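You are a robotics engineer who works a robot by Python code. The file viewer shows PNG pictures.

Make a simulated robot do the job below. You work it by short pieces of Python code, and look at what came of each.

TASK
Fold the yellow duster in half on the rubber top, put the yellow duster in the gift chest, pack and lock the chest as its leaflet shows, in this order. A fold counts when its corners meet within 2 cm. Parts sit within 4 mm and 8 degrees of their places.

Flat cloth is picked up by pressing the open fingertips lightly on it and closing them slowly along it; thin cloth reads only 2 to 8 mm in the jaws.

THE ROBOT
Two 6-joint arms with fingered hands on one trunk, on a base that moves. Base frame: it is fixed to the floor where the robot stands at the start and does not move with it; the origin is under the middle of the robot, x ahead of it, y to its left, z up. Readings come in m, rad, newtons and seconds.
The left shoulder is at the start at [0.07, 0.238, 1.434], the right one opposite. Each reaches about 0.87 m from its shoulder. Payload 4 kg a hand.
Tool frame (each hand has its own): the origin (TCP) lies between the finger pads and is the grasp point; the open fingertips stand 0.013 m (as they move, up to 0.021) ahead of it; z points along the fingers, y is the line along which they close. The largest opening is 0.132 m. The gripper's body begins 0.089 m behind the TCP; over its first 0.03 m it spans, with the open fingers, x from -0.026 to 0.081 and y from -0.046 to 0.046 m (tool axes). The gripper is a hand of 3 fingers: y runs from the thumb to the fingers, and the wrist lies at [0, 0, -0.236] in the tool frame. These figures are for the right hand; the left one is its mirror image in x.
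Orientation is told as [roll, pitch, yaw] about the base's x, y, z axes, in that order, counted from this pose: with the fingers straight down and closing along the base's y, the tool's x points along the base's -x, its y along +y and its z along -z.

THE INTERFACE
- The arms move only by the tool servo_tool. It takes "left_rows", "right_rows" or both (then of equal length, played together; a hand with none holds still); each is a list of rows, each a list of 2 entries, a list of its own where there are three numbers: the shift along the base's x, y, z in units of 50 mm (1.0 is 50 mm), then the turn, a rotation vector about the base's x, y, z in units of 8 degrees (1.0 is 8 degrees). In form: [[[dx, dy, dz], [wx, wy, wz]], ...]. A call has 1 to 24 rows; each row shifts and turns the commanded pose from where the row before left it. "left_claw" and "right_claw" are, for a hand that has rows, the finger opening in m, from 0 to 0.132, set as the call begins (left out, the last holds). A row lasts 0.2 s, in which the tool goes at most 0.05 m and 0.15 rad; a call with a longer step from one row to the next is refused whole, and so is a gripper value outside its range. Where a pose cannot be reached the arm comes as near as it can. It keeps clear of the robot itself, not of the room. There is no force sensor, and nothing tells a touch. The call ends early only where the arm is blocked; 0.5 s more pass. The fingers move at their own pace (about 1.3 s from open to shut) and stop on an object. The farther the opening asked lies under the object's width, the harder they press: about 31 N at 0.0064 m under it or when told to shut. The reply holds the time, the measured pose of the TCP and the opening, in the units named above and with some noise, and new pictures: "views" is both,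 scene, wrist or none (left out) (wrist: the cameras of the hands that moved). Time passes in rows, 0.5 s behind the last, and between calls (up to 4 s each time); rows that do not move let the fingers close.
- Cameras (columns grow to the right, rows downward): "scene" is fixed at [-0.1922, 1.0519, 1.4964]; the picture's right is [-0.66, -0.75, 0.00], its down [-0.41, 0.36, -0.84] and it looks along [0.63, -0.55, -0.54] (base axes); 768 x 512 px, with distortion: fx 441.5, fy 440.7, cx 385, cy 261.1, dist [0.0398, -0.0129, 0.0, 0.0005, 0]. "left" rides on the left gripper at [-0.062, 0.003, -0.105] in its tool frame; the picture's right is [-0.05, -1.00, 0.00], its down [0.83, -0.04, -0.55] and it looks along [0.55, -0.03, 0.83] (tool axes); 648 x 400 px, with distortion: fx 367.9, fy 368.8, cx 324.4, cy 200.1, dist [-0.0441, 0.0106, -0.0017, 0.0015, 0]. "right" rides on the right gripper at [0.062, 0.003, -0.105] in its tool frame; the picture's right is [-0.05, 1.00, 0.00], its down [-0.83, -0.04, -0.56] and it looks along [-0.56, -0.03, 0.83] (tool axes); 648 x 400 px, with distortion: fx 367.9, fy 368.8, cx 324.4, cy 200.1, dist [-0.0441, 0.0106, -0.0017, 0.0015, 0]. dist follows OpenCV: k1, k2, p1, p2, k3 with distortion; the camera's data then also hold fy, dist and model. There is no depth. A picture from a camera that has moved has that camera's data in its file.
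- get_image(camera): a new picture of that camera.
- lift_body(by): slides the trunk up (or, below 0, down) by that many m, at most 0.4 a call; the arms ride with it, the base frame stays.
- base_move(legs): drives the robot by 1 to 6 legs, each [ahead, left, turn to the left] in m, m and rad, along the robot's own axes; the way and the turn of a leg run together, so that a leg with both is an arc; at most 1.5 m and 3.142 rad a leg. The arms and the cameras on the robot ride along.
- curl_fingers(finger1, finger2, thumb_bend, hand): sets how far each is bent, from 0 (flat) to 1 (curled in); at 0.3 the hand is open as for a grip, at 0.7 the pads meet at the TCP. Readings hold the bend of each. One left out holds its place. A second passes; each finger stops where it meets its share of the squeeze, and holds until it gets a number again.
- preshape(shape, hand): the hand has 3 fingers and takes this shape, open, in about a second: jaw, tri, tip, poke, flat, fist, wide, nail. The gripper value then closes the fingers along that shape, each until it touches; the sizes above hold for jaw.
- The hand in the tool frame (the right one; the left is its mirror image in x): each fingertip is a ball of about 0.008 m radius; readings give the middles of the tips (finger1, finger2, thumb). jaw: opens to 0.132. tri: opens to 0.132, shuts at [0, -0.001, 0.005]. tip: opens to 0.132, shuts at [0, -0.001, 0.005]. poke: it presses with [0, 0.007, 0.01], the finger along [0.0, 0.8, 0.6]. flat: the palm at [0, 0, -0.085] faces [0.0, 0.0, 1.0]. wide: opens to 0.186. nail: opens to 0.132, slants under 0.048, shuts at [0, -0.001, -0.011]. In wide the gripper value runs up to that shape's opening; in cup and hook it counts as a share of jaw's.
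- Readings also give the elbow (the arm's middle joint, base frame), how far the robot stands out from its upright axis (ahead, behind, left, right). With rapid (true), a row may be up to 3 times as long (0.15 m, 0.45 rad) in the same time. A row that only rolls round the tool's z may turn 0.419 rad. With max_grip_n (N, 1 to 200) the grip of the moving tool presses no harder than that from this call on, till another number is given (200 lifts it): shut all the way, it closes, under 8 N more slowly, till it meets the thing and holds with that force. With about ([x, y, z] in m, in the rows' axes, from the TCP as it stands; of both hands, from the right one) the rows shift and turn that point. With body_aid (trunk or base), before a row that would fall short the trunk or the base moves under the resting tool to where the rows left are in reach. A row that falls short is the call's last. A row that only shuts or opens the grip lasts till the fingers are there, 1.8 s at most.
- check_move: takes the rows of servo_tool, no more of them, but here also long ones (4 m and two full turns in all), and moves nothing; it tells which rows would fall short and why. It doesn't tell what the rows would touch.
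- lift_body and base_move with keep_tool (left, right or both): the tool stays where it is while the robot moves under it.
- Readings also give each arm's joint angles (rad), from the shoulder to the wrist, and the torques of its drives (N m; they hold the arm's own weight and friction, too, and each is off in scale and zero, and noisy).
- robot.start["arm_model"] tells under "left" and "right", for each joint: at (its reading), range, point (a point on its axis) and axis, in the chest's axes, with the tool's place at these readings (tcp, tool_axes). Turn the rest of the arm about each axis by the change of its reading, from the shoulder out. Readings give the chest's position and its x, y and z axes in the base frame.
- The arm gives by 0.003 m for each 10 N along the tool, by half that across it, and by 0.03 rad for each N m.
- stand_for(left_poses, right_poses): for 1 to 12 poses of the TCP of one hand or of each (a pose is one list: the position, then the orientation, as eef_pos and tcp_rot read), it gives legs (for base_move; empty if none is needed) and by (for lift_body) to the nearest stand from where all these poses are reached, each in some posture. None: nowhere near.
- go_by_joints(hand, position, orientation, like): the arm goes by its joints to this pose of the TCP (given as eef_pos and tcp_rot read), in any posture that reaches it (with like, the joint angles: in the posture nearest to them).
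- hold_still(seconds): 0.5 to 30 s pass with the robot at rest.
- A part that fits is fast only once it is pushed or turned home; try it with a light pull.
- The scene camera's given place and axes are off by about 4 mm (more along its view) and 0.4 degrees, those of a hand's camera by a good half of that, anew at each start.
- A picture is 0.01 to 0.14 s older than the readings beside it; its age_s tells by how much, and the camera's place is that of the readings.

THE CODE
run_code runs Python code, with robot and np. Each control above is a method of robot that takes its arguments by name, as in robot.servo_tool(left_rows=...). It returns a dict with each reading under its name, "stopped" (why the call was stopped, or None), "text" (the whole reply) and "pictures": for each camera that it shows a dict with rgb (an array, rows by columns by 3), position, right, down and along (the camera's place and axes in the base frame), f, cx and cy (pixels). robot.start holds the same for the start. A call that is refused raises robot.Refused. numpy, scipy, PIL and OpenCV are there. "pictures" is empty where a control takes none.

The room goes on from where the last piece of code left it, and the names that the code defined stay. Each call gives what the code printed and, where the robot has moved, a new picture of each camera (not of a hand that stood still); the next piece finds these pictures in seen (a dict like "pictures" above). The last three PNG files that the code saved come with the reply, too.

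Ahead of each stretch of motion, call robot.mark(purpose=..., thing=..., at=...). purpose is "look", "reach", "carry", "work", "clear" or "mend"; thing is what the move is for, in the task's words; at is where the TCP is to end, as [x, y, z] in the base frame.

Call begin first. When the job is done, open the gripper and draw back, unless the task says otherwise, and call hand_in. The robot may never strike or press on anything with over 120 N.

Request:
begin()

```text
The code runs in /workdir/runs/start0.
time_s: 0.0
left_eef_pos: [0.4056, 0.4723, 1.1296]
left_tcp_rot: [-0.001, 0.002, 0.0]
left_finger_gap: 0.1318
left_shape: jaw
left_bend: [0.3, 0.3, 0.3]
left_fingertips: [[-0.012, 0.0745, 0.0051], [0.0118, 0.0739, 0.0049], [-0.0008, -0.0747, 0.0035]]
left_joint angles: [-0.075, 1.395, 0.0, 1.932, 1.379, -1.562, 1.927]
left_joint torques: [7.22, 12.87, -0.28, 0.83, -0.05, 0.03, 0.02]
left_elbow: [0.0977, 0.5518, 1.3763]
right_eef_pos: [0.5444, -0.2378, 1.031]
right_tcp_rot: [-0.001, 0.001, 0.0]
right_finger_gap: 0.1321
right_shape: jaw
right_bend: [0.3, 0.3, 0.3]
right_fingertips: [[0.0118, 0.074, 0.0051], [-0.0124, 0.0746, 0.0043], [0.0003, -0.0752, 0.0045]]
right_joint angles: [0.475, 0.0, 0.0, 1.531, 0.0, -2.005, -1.571]
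right_joint torques: [12.68, -0.5, 0.02, 6.19, -0.28, 0.24, -0.19]
right_elbow: [0.2453, -0.2408, 1.1647]
trunk travel left (down, up): [-0.88, 0.06]
robot x, y, heading: [0.0003, -0.0014, 0.001]
stands out: [0.583, 0.235, 0.623, 0.322]
chest position: [0.0034, 0.0031, 1.4345]
chest axes: [[1.0, 0.0, -0.0023], [0.0, 1.0, -0.0011], [0.0023, 0.0011, 1.0]]
at 0 s; pictures: scene, right, left
```

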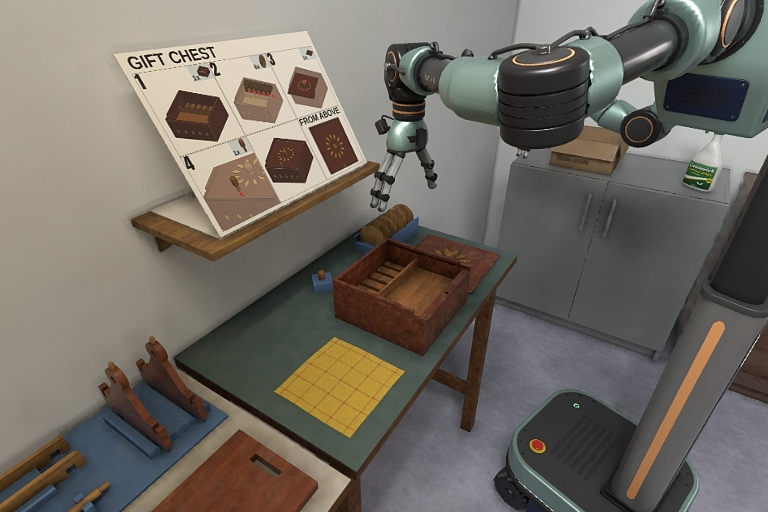

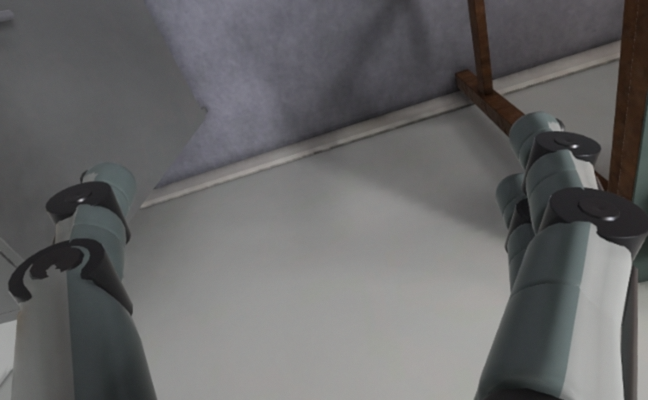

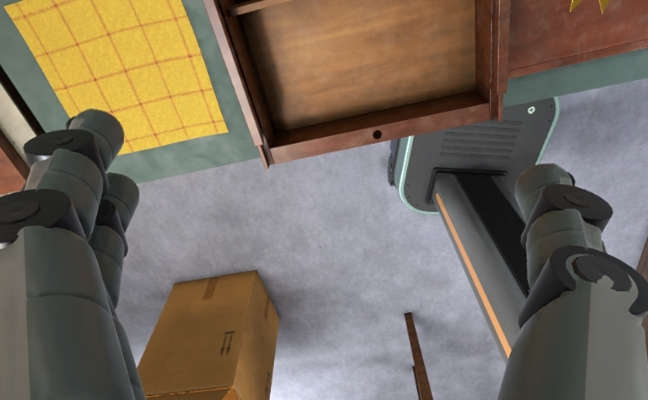

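```python
from PIL import Image
import cv2, json
s=robot.start
print(s.keys())
for k,v in s['pictures'].items():
    print(k,{a:(b if a!='rgb' else b.shape) for a,b in v.items()})
print(json.dumps(s['arm_model'],default=str))
def crop(img,x0,y0,x1,y1,sc,name):
    im=Image.fromarray(img).crop((x0,y0,x1,y1)).resize((int((x1-x0)*sc),int((y1-y0)*sc)),Image.BICUBIC); im.save(name)
sc=s['pictures']['scene']['rgb']
crop(sc,105,20,385,250,5,'a.png')
crop(sc,260,190,530,450,4.5,'b.png')
```

```text
dict_keys(['stopped', 'text', 'time_s', 'left_eef_pos', 'left_tcp_rot', 'left_finger_gap', 'left_shape', 'left_bend', 'left_fingertips', 'left_joint angles', 'left_joint torques', 'left_elbow', 'right_eef_pos', 'right_tcp_rot', 'right_finger_gap', 'right_shape', 'right_bend', 'right_fingertips', 'right_joint angles', 'right_joint torques', 'right_elbow', 'trunk travel left (down, up)', 'robot x, y, heading', 'stands out', 'chest position', 'chest axes', 'pictures', 'arm_model'])
scene {'position': array([-0.1922,  1.0519,  1.4964]), 'right': array([-0.6569, -0.754 ,  0.    ]), 'down': array([-0.4096,  0.3568, -0.8396]), 'along': array([ 0.6331, -0.5515, -0.5432]), 'f': 441.5, 'cx': 385.0, 'cy': 261.1, 'fy': 440.7, 'dist': array([ 0.0398, -0.0129,  0.    ,  0.0005,  0.    ]), 'model': 'radial', 'age_s': 0.117, 'rgb': (512, 768, 3)}
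right {'position': array([ 0.4817, -0.2343,  1.1367]), 'right': array([ 5.170e-02,  9.986e-01, -1.000e-04]), 'down': array([ 0.8315, -0.043 ,  0.5538]), 'along': array([ 0.553 , -0.0287, -0.8326]), 'f': 367.9, 'cx': 324.4, 'cy': 200.1, 'fy': 368.8, 'dist': array([-0.0441,  0.0106, -0.0017,  0.0015,  0.    ]), 'model': 'radial', 'age_s': 0.049, 'rgb': (400, 648, 3)}
left {'position': array([0.4674, 0.4759, 1.2349]), 'right': array([ 5.330e-02, -9.986e-01,  7.000e-04]), 'down': array([-0.8295, -0.0439,  0.5567]), 'along': array([-0.5558, -0.0303, -0.8307]), 'f': 367.9, 'cx': 324.4, 'cy': 200.1, 'fy': 368.8, 'dist': array([-0.0441,  0.0106, -0.0017,  0.0015,  0.    ]), 'model': 'radial', 'age_s': 0.037, 'rgb': (400, 648, 3)}
{"left": {"at": [-0.07487, 1.39417, 0.0, 1.93138, 1.37898, -1.56172, 1.92615], "range": [[-1.15192, 2.96706], [-0.40143, 2.56563], [0.0, 0.0], [0.03491, 2.51327], [-2.86234, 2.86234], [-2.00713, 2.00713], [-3.00197, 3.00197]], "point": [[0.0667, 0.1663, 0.0008], [0.0667, 0.2361, 0.0009], [0.0655, 0.3308, -0.0159], [0.0925, 0.5517, -0.0571], [0.1973, 0.5442, -0.0634], [0.3985, 0.4697, -0.0648], [0.3986, 0.4697, -0.1198]], "axis": [[0.0, -1.0, -0.0011], [0.9974, 0.0001, -0.0725], [0.0, 0.0, 0.0], [-0.0714, -0.1746, -0.982], [-0.9377, 0.3474, 0.0064], [-0.3474, -0.9377, -0.0021], [-0.0032, -0.001, 1.0]], "slides": [false, false, false, false, false, false, false], "tcp": [0.3992, 0.4699, -0.3011], "tool_axes": [[-1.0, -0.0006, -0.0032], [-0.0006, 1.0, 0.001], [0.0032, 0.001, -1.0]]}, "right": {"at": [0.47456, 0.00052, 0.0, 1.53135, 0.00052, -2.00451, -1.57062], "range": [[-1.15192, 2.96706], [-0.40143, 2.56563], [0.0, 0.0], [0.03491, 2.51327], [-2.86234, 2.86234], [-2.00713, 2.00713], [-3.00197, 3.00197]], "point": [[0.0667, -0.1695, 0.0004], [0.0667, -0.2393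, 0.0003], [0.1108, -0.2392, -0.0851], [0.2404, -0.2391, -0.2707], [0.3445, -0.2391, -0.2551], [0.5388, -0.2392, -0.1642], [0.539, -0.2392, -0.2192]], "axis": [[0.0, -1.0, -0.0011], [-0.8885, 0.0005, -0.4589], [0.0, 0.0, 0.0], [-0.0002, -1.0, -0.0007], [0.9058, -0.0005, 0.4236], [0.0, -1.0, -0.0012], [0.0036, 0.0012, -1.0]], "slides": [false, false, false, false, false, false, false], "tcp": [0.5397, -0.239, -0.4005], "tool_axes": [[-1.0, 0.0001, -0.0036], [0.0001, 1.0, 0.0012], [0.0036, 0.0012, -1.0]]}}
at 0 s; pictures: a.png, b.png
```

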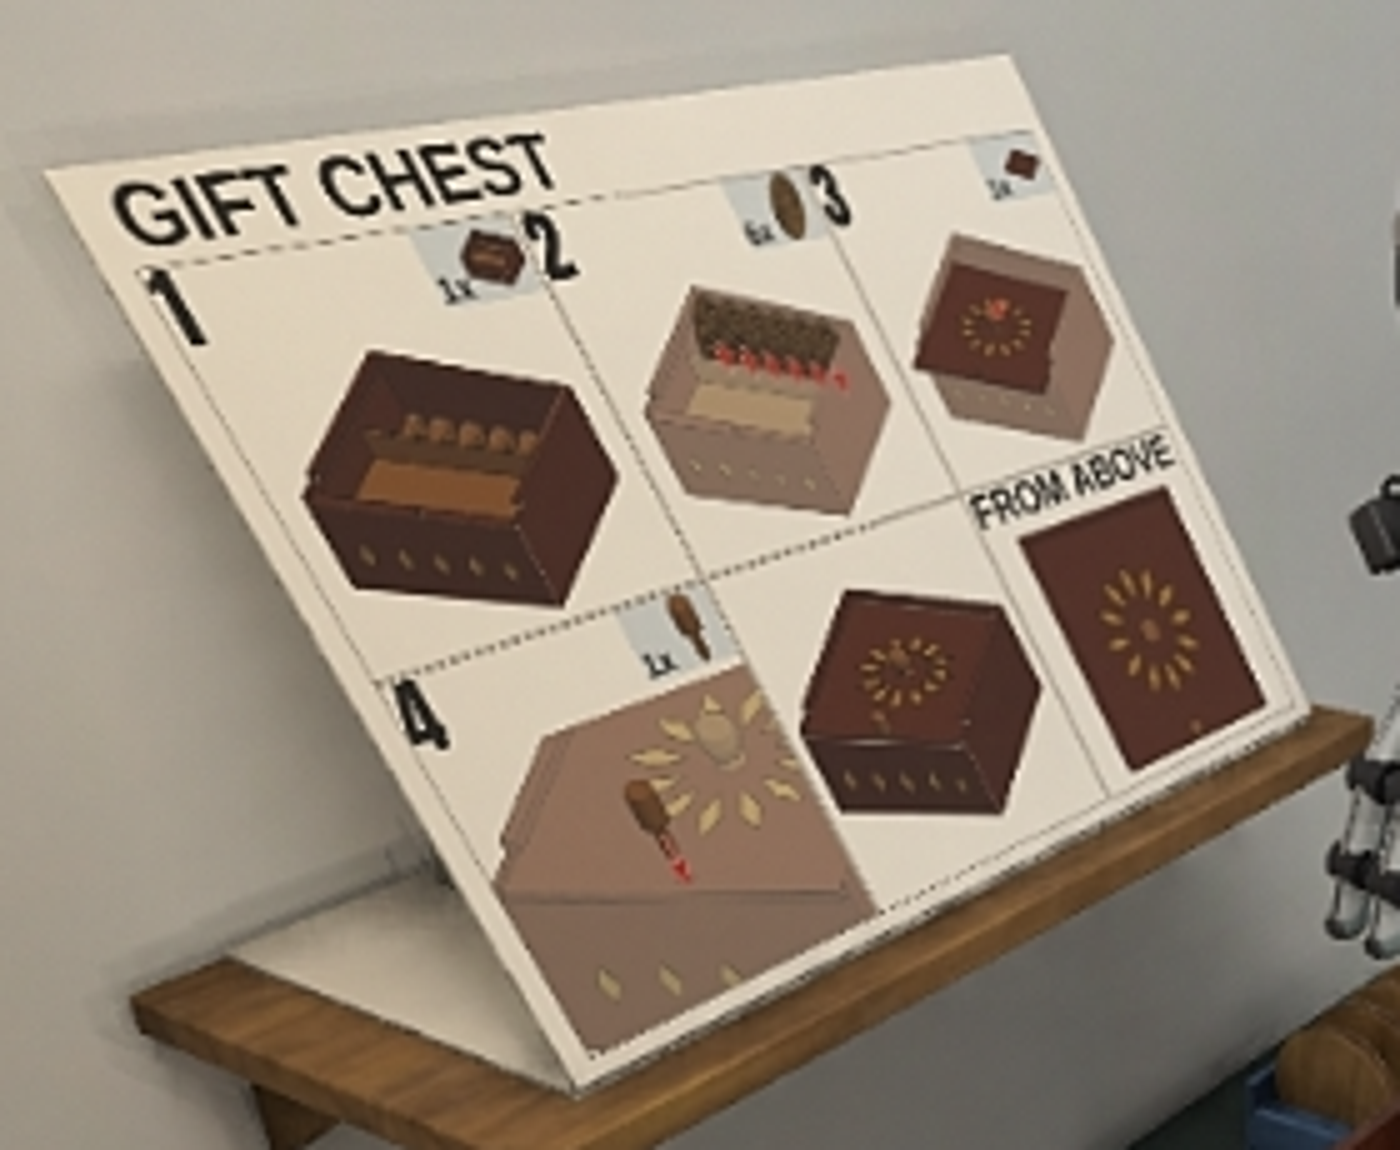

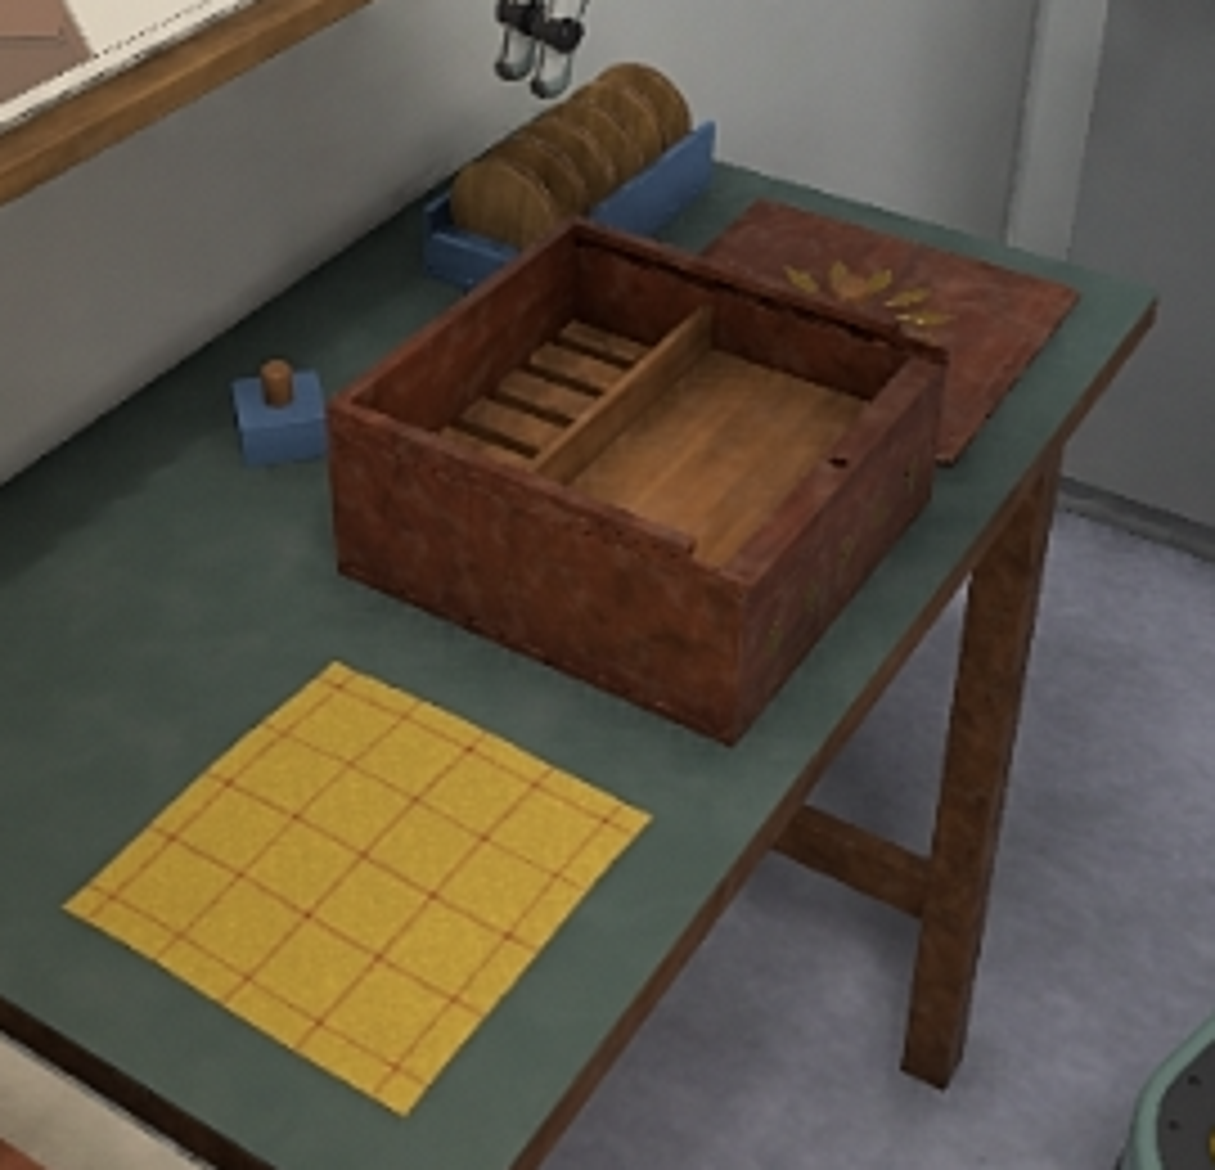

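```python
def getpic(cam):
    r=robot.get_image(camera=cam)
    return r['pictures'][cam]
def avgpic(cam,n=6):
    ps=[getpic(cam) for i in range(n)]
    p=dict(ps[-1]); p['rgb']=np.mean([q['rgb'].astype(float) for q in ps],0).round().astype(np.uint8)
    p['position']=np.mean([q['position'] for q in ps],0)
    for k in ('right','down','along'):
        v=np.mean([q[k] for q in ps],0); p[k]=v/np.linalg.norm(v)
    return p
def Kof(p): return np.array([[p['f'],0,p['cx']],[0,p.get('fy',p['f']),p['cy']],[0,0,1.]])
def Rof(p): return np.array([p['right'],p['down'],p['along']],float)
def ray(p,uv):
    u=cv2.undistortPoints(np.array([[uv]],float),Kof(p),np.array(p['dist'],float))[0,0]
    d=Rof(p).T@np.array([u[0],u[1],1.]); return d/np.linalg.norm(d)
def onz(p,uv,z):
    d=ray(p,uv); o=np.array(p['position']); return o+d*(z-o[2])/d[2]
def proj(p,X):
    X=np.atleast_2d(np.array(X,float)); c=(X-np.array(p['position']))@Rof(p).T
    uv,_=cv2.projectPoints(c,np.zeros(3),np.zeros(3),Kof(p),np.array(p['dist'],float)); return uv[:,0]
def tri(obs):
    A=np.zeros((3,3));b=np.zeros(3)
    for p,uv in obs:
        d=ray(p,uv);M=np.eye(3)-np.outer(d,d);A+=M;b+=M@np.array(p['position'])
    X=np.linalg.solve(A,b)
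    return X,[np.round(proj(p,X)[0]-np.array(uv),1) for p,uv in obs]
from PIL import ImageDraw
def zoom(p,x0,y0,x1,y1,sc,name,gain=1.0,gamma=1.0,pts=None,step=10,lines=None):
    img=p['rgb'] if isinstance(p,dict) else p
    a=(np.clip((img/255.)*gain,0,1)**gamma*255).astype(np.uint8)
    im=Image.fromarray(a).crop((x0,y0,x1,y1)).resize((int((x1-x0)*sc),int((y1-y0)*sc)),Image.BICUBIC)
    d=ImageDraw.Draw(im)
    W,H=im.size
    T=lambda u,v:((u-x0+.5)*sc,(v-y0+.5)*sc)
    if step:
        for u in range((x0//step+1)*step,x1,step):
            X=T(u,0)[0]; d.line([X,0,X,6],fill=(255,255,0)); d.text((X-8,8),str(u),fill=(255,255,0))
        for v in range((y0//step+1)*step,y1,step):
            Y=T(0,v)[1]; d.line([0,Y,6,Y],fill=(255,255,0)); d.text((8,Y-5),str(v),fill=(255,255,0))
    if pts is not None:
        for u,v in pts:
            X,Y=T(u,v); d.ellipse([X-3,Y-3,X+3,Y+3],outline=(0,255,255))
    if lines is not None:
        for L in lines:
            d.line([T(u,v) for u,v in L],fill=(0,255,255),width=1)
    im.save(name)
S0=avgpic('scene',8); L0=avgpic('left',6); R0=avgpic('right',3)
zoom(S0,320,195,510,365,7,'a.png',gain=1.8,gamma=0.9)
zoom(L0,0,0,648,260,2.4,'b.png',gain=1.3,step=20)
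# leaflet rectified
src=np.float32([[113.5,54],[307,30.5],[367,163.5],[221,238]])
Hm=cv2.getPerspectiveTransform(src,np.float32([[0,0],[1500,0],[1500,1100],[0,1100]]))
Image.fromarray(cv2.warpPerspective(S0['rgb'],Hm,(1500,1100),flags=cv2.INTER_CUBIC)).save('c.png')
print(robot.get_image(camera='scene')['text'])
```

```text
taken
at 0 s; pictures: a.png, b.png, c.png
```

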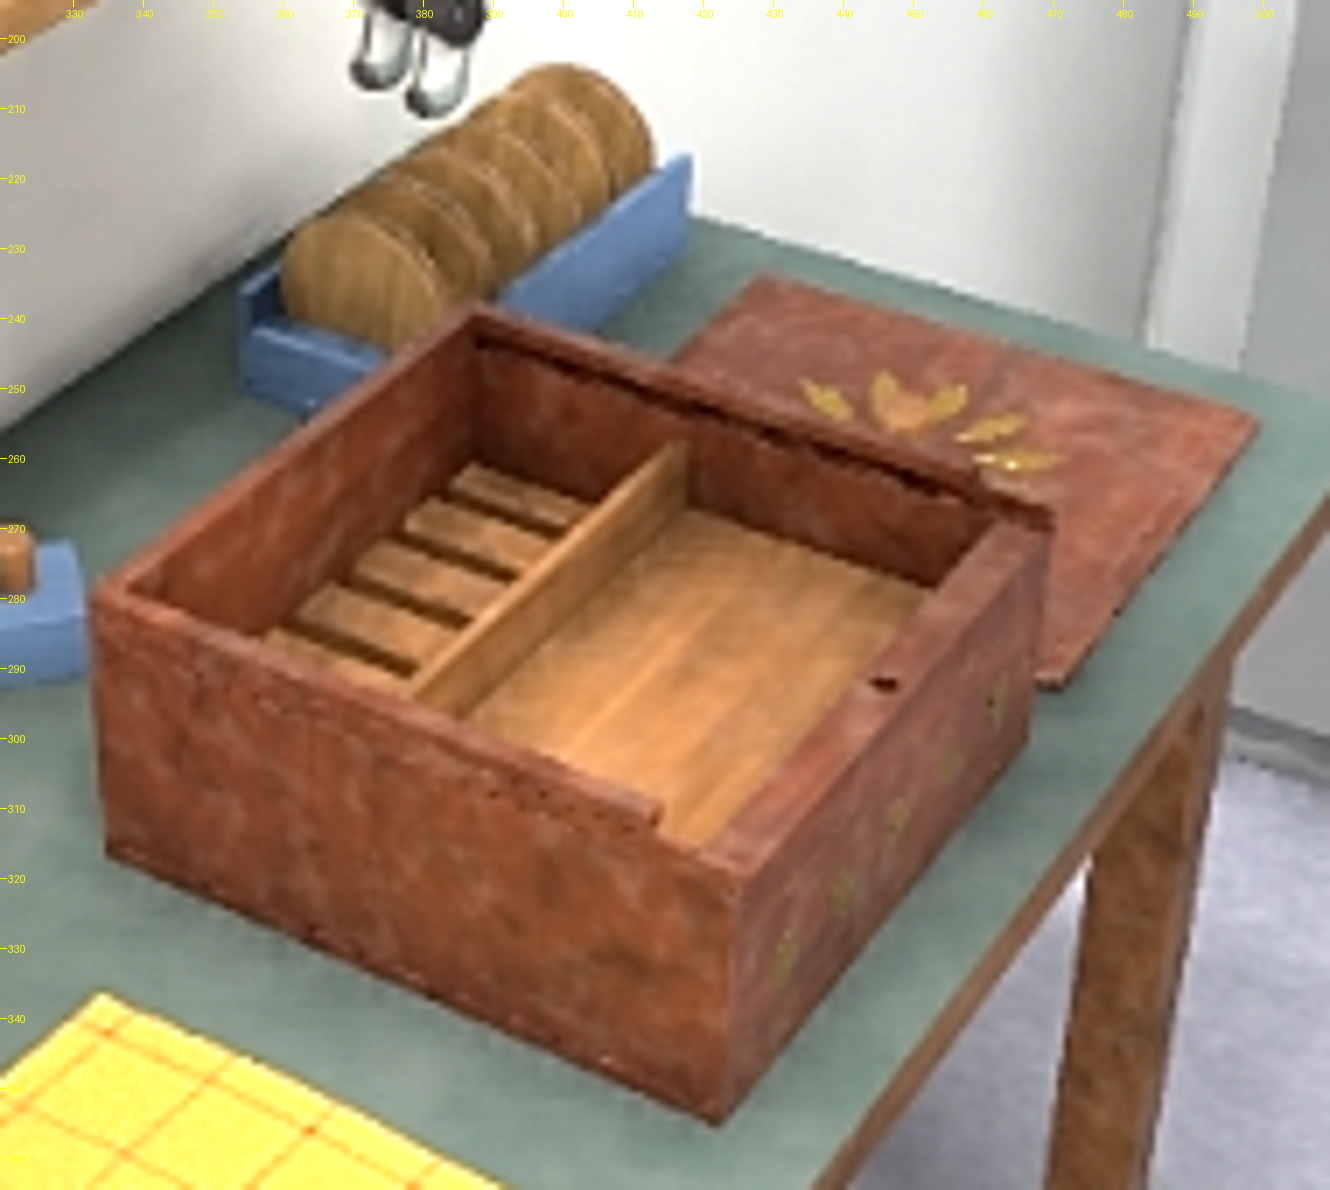

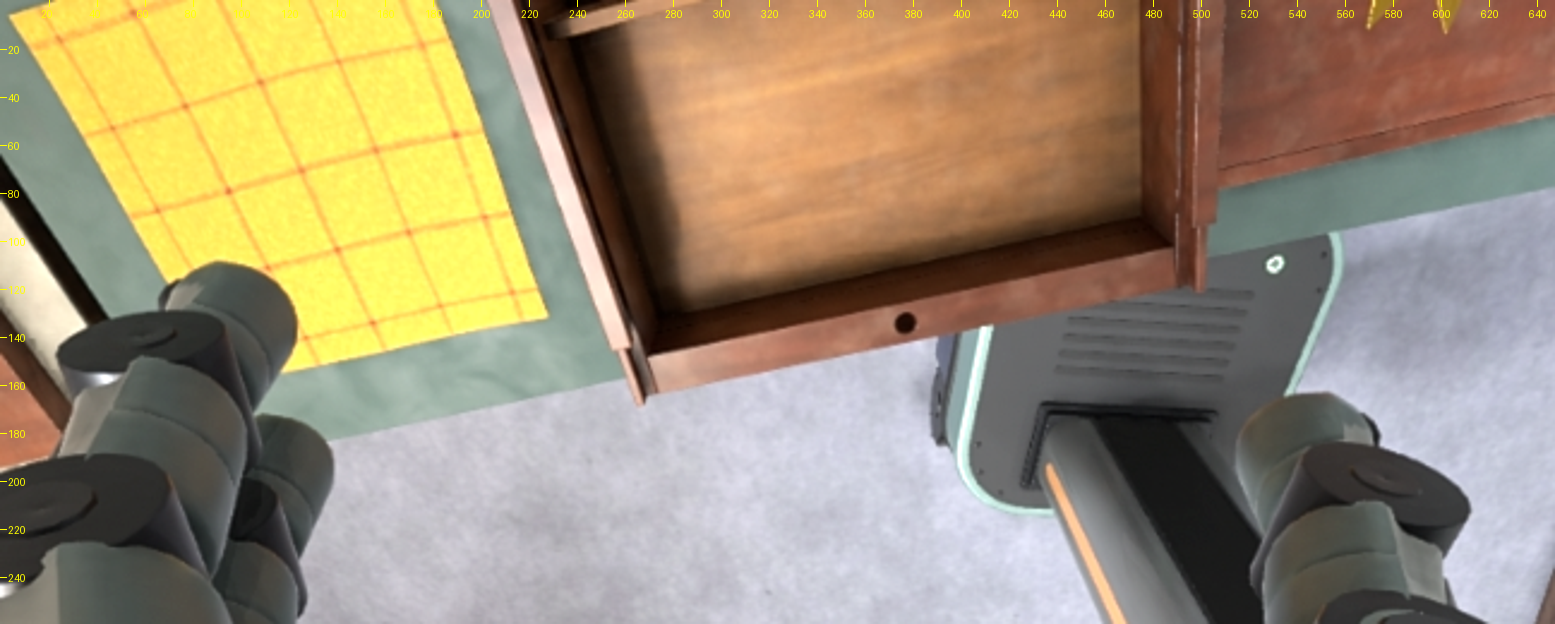

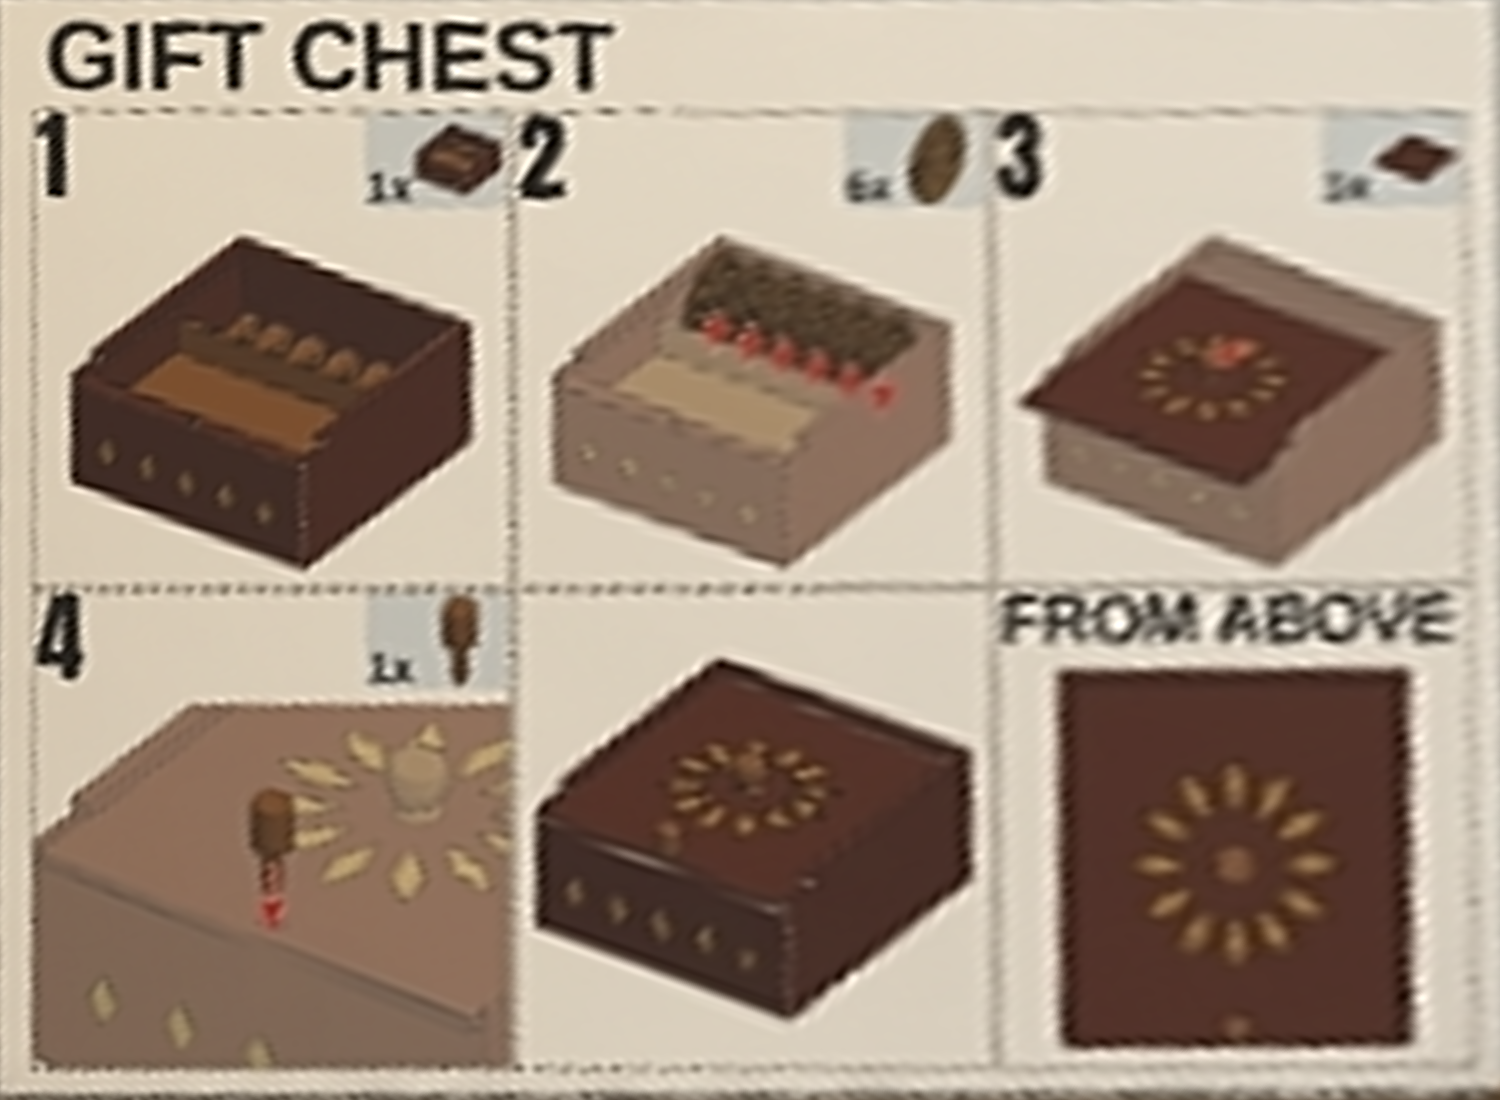

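```python
np.set_printoptions(precision=4,suppress=True,linewidth=150)
zoom(S0,265,325,415,445,9,'a.png')
zoom(L0,0,0,260,180,5,'b.png',step=20)
zoom(L0,200,0,648,190,3.4,'c.png',gain=1.5,step=20)
for n,a,b in [('hole',(445.5,292.3),(376.5,133.7)),('cl nr',(404.3,371.3),(227.5,131.5)),('cl fl',(274,391.2),(3,6)),('chest FL top',(424.5,320),(265,168)),('chest FR top',(469.5,267.5),(502,121))]:
    print(n,*tri([(S0,a),(L0,b)]))
```

```text
hole [0.3226 0.4179 0.8925] [array([ 1.1, -0.4]), array([-2. , -1.9])]
cl nr [0.2739 0.5904 0.7969] [array([ 0.6, -0.1]), array([-0.8, -0.7])]
cl fl [0.4082 0.8235 0.7968] [array([-0.3, -0.1]), array([0.5, 0.3])]
chest FL top [0.2808 0.5291 0.8989] [array([ 1. , -0.2]), array([-1.5, -1.3])]
chest FR top [0.3471 0.3027 0.8998] [array([ 1.9, -1.2]), array([-4.5, -3.6])]
at 0 s; pictures: a.png, b.png, c.png
```

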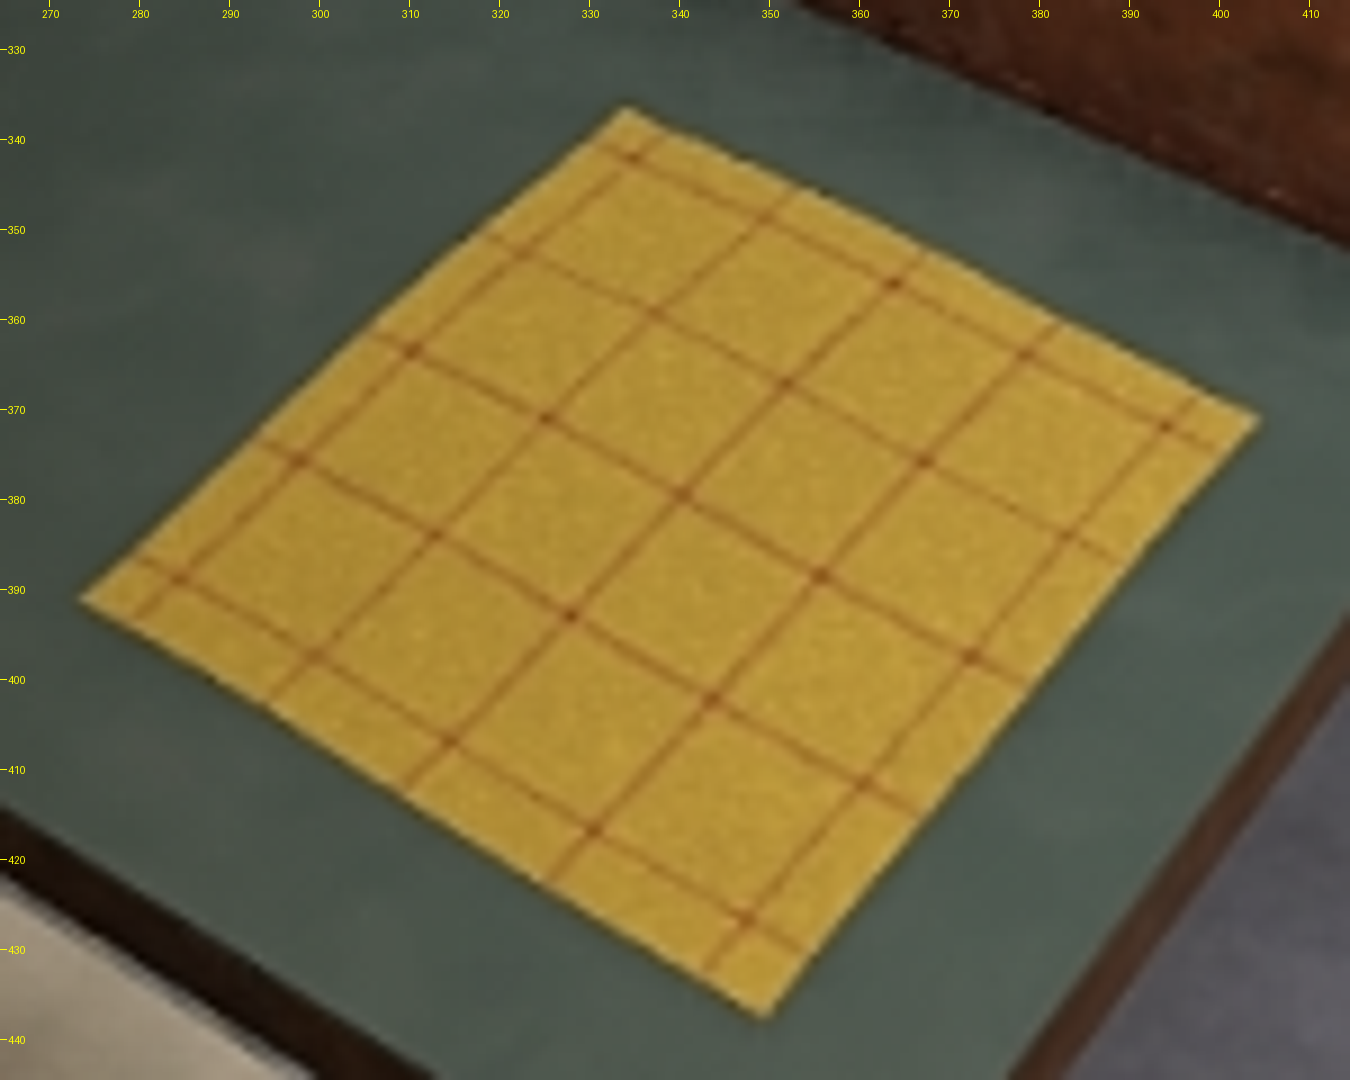

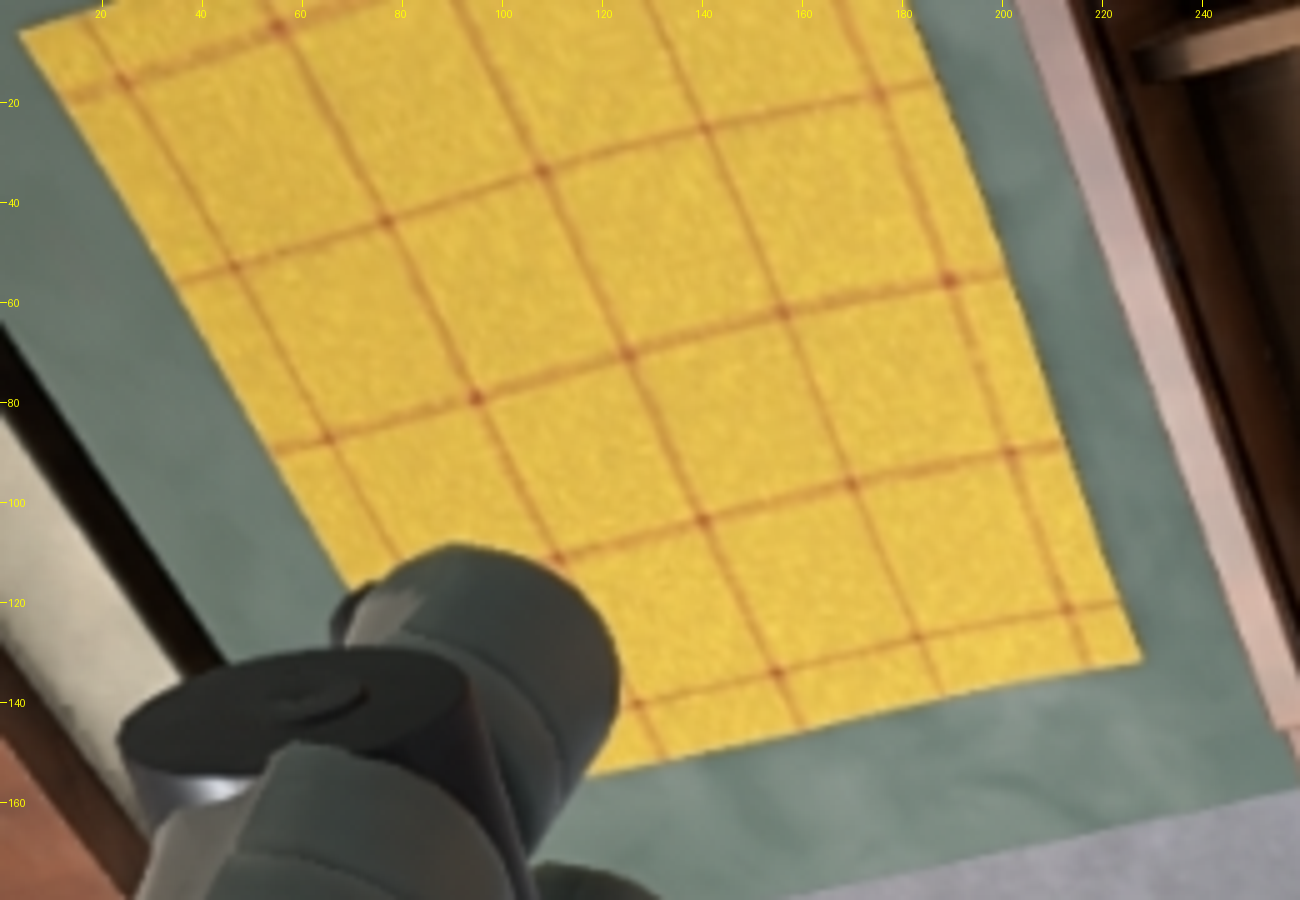

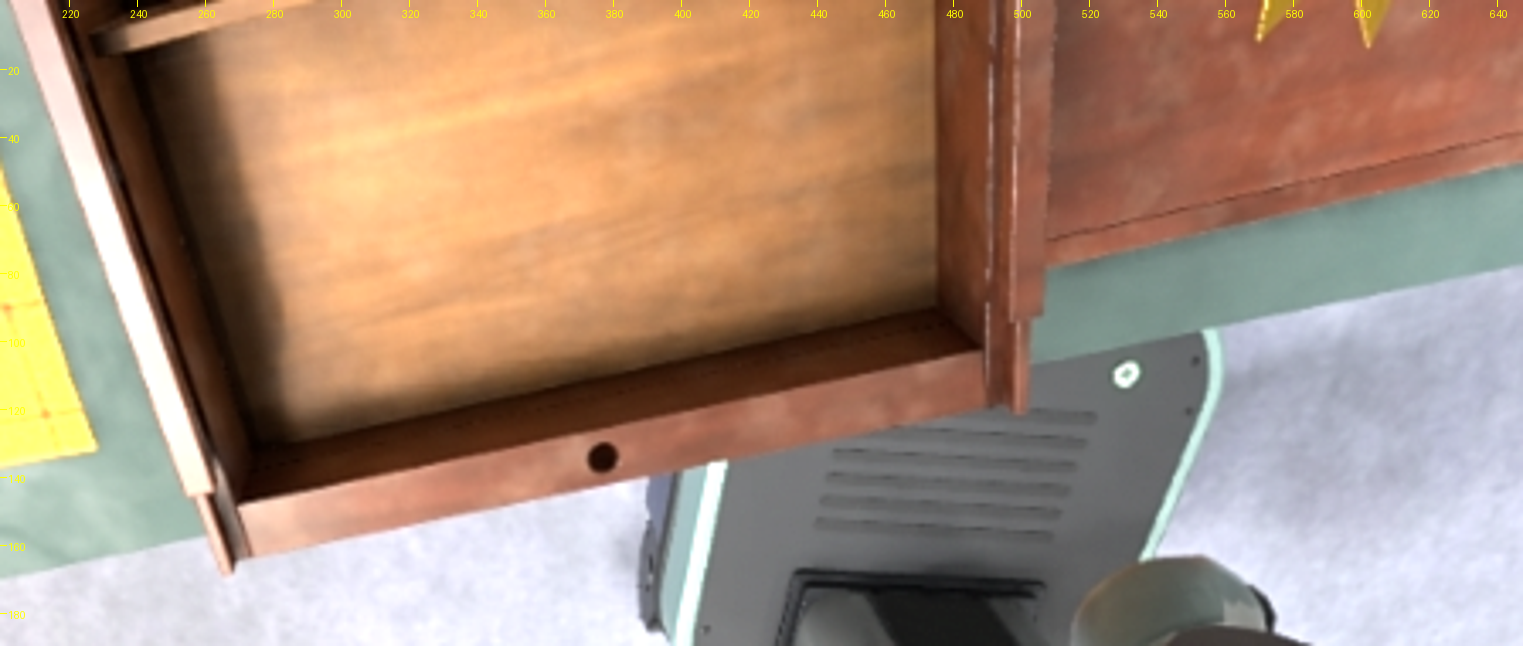

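```python
def ortho(p,z,xr,yr,res,name=None,gain=1.0,yaw=0.0,org=(0,0),grid=0.05,pts=None,lines=None):
    # image up = +x', image left = +y'  (primed frame: origin org, turned by yaw)
    xs=np.arange(xr[1],xr[0],-res); ys=np.arange(yr[1],yr[0],-res)
    Xp,Yp=np.meshgrid(xs,ys,indexing='ij')
    c,s_=np.cos(yaw),np.sin(yaw)
    P=np.stack([org[0]+c*Xp-s_*Yp,org[1]+s_*Xp+c*Yp,np.full_like(Xp,z)],-1).reshape(-1,3)
    C=(P-np.array(p['position']))@Rof(p).T
    x=C[:,0]/C[:,2];y=C[:,1]/C[:,2];r2=x*x+y*y;k1,k2,p1,p2,k3=p['dist']
    f=1+k1*r2+k2*r2*r2+k3*r2**3
    xd=x*f+2*p1*x*y+p2*(r2+2*x*x);yd=y*f+p1*(r2+2*y*y)+2*p2*x*y
    u=p['f']*xd+p['cx'];v=p['fy']*yd+p['cy']
    bad=(C[:,2]<=0)|(r2>2.5);u[bad]=-10;v[bad]=-10
    img=cv2.remap(p['rgb'],u.reshape(Xp.shape).astype(np.float32),v.reshape(Xp.shape).astype(np.float32),cv2.INTER_CUBIC)
    img=np.clip(img*float(gain),0,255).astype(np.uint8)
    if name:
        im=Image.fromarray(img);d=ImageDraw.Draw(im)
        T=lambda x,y:((yr[1]-y)/res,(xr[1]-x)/res)
        if grid:
            gx=np.arange(np.ceil(xr[0]/grid)*grid,xr[1],grid);gy=np.arange(np.ceil(yr[0]/grid)*grid,yr[1],grid)
            for a in gx:
                d.text((2,T(a,0)[1]-5),'%.3f'%a,fill=(255,255,0))
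                for b in gy:
                    X,Y=T(a,b);d.line([X-2,Y,X+2,Y],fill=(0,255,255));d.line([X,Y-2,X,Y+2],fill=(0,255,255))
            for b in gy: d.text((T(0,b)[0]-12,2),'%.3f'%b,fill=(255,255,0))
        if pts is not None:
            for q in pts:
                X,Y=T(q[0],q[1]);d.ellipse([X-3,Y-3,X+3,Y+3],outline=(255,0,255))
        if lines is not None:
            for L in lines: d.line([T(q[0],q[1]) for q in L],fill=(255,0,255))
        im.save(name)
    return img
ortho(S0,0.795,(0.1,0.95),(-0.1,1.05),0.0008,'a.png',gain=1.5)
ortho(L0,0.795,(0.1,0.65),(-0.1,1.05),0.0008,'b.png',gain=1.0)
for n,uv in [('c0',(333.8,336.2)),('c1',(404.6,371.0)),('c2',(349.4,438)),('c3',(273.2,391))]:
    print(n,onz(S0,uv,0.797))
for n,uv in [('chest BL',(335,317)),('chest FL',(422,355.3)),('chest FR',(466.3,300)),('tab FL',(357,472)),('tab FR',(517,256)),('tab BL',(175,357))]:
    print(n,onz(S0,uv,0.795))
```

```text
c0 [0.4597 0.6406 0.797 ]
c1 [0.2748 0.5905 0.797 ]
c2 [0.2238 0.7742 0.797 ]
c3 [0.409  0.8242 0.797 ]
chest BL [0.5156 0.5974 0.795 ]
chest FL [0.2844 0.529  0.795 ]
chest FR [0.3491 0.3034 0.795 ]
tab FL [0.1654 0.8026 0.795 ]
tab FR [0.3891 0.0262 0.795 ]
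tab BL [0.6353 0.9365 0.795 ]
at 0 s; pictures: a.png, b.png
```

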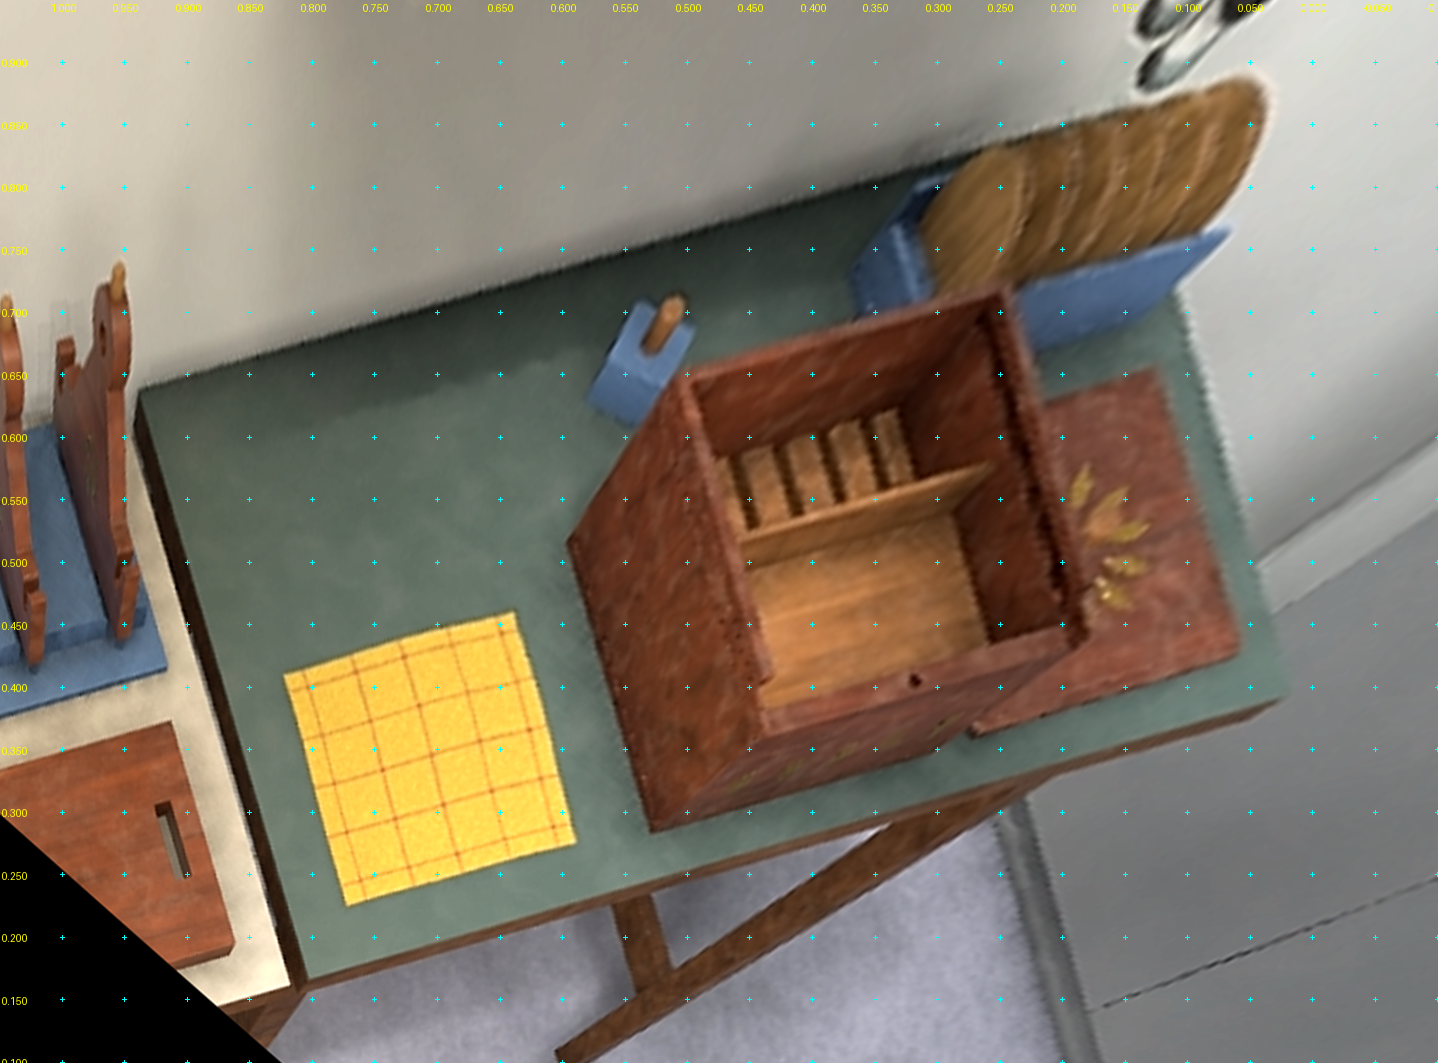

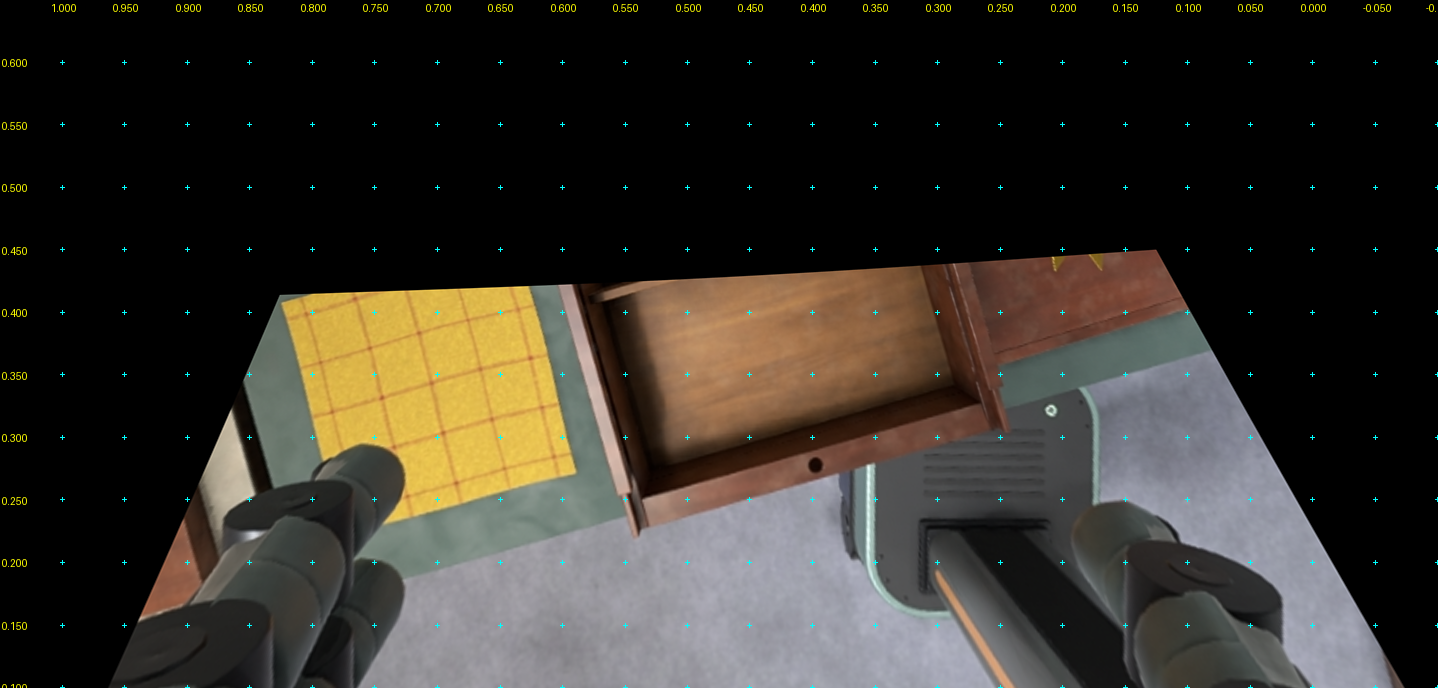

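```python
PSI=np.radians(16.0)
ex=np.array([np.cos(PSI),np.sin(PSI),0]);ey=np.array([-np.sin(PSI),np.cos(PSI),0]);ez=np.array([0,0,1.])
RT=np.stack([ex,ey,ez],1)
toT=lambda X:np.array(X)@RT
frT=lambda X:np.array(X)@RT.T
def onplane(p,uv,n,c):
    d=ray(p,uv);o=np.array(p['position']);return o+d*(c-o@n)/(d@n)
for n,uv in [('c0',(333.8,336.2)),('c1',(404.6,371.0)),('c2',(349.4,438)),('c3',(273.2,391)),('chest BL',(335,317)),('chest FL',(422,355.3)),('chest FR',(466.3,300)),('tab FL',(357,472)),('tab FR',(517,256)),('tab BL',(175,357)),('lid FL',(470.5,293)),('lid FR',(499,256)),('lid BR',(428,234.5)),('rack BL',(354.5,250.5))]:
    print(n,toT(onz(S0,uv,0.796)))
print('shelf back corner',toT(onplane(S0,(131,221),ex,0.875)))
zs=onplane(S0,(131,221),ex,0.875)[2]
print('shelf front L',toT(onz(S0,(213,254),zs)),'R',toT(onz(S0,(378,163),zs)))
print('leg FR foot',toT(onz(S0,(468,431),0)))
print('cabinet',toT(onz(S0,(656,361),0)),toT(onz(S0,(497,307),0)))
for uv in [(280,315),(270,399),(415,399),(408,314)]: print('floor L',uv,toT(onz(L0,uv,0)))
for z in (0.2,0.3,0.4): print('box top',z,[toT(onz(L0,uv,z)) for uv in [(257,271),(175,283),(235,388)]])
for uv in [(495,480),(520,505),(545,395),(690,465)]: print('base',onz(S0,uv,0.15))
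zoom(S0,0,0,768,512,2,'a.png',gain=1.5,step=50)
zoom(L0,0,0,648,400,2,'b.png',gain=1.3,step=50)
```

```text
c0 [0.6192 0.4882 0.796 ]
c1 [0.4274 0.4911 0.796 ]
c2 [0.429 0.682 0.796]
c3 [0.6211 0.679  0.796 ]
chest BL [0.6595 0.433  0.796 ]
chest FL [0.4188 0.4311 0.796 ]
chest FR [0.4187 0.1966 0.796 ]
tab FL [0.3798 0.7264 0.796 ]
tab FR [ 0.3809 -0.0804  0.796 ]
tab BL [0.8678 0.7256 0.796 ]
lid FL [0.4218 0.1632 0.796 ]
lid FR [ 0.4254 -0.0516  0.796 ]
lid BR [ 0.6636 -0.0522  0.796 ]
rack BL [0.8038 0.1561 0.796 ]
shelf back corner [0.875  0.7146 1.1217]
shelf front L [0.6616 0.7096 1.1217] R [0.6678 0.2265 1.1217]
leg FR foot [ 0.4286 -0.0289  0.    ]
cabinet [-0.1341 -0.8435  0.    ] [ 0.6124 -0.8226  0.    ]
floor L (280, 315) [-0.8674  0.8953  0.    ]
floor L (270, 399) [-1.6582  1.2055  0.    ]
floor L (415, 399) [-1.8712  0.2888  0.    ]
floor L (408, 314) [-1.0084  0.2523  0.    ]
box top 0.2 [array([-0.3607,  0.8144,  0.2   ]), array([-0.3525,  1.162 ,  0.2   ]), array([-1.1498,  1.2099,  0.2   ])]
box top 0.3 [array([-0.2698,  0.7675,  0.3   ]), array([-0.2624,  1.0815,  0.3   ]), array([-0.9826,  1.1247,  0.3   ])]
box top 0.4 [array([-0.1788,  0.7205,  0.4   ]), array([-0.1722,  1.001 ,  0.4   ]), array([-0.8154,  1.0396,  0.4   ])]
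base [0.1883 0.2603 0.15  ]
base [0.0921 0.2668 0.15  ]
base [ 0.2707 -0.157   0.15  ]
base [-0.1872 -0.2596  0.15  ]
at 0 s; pictures: a.png, b.png
```

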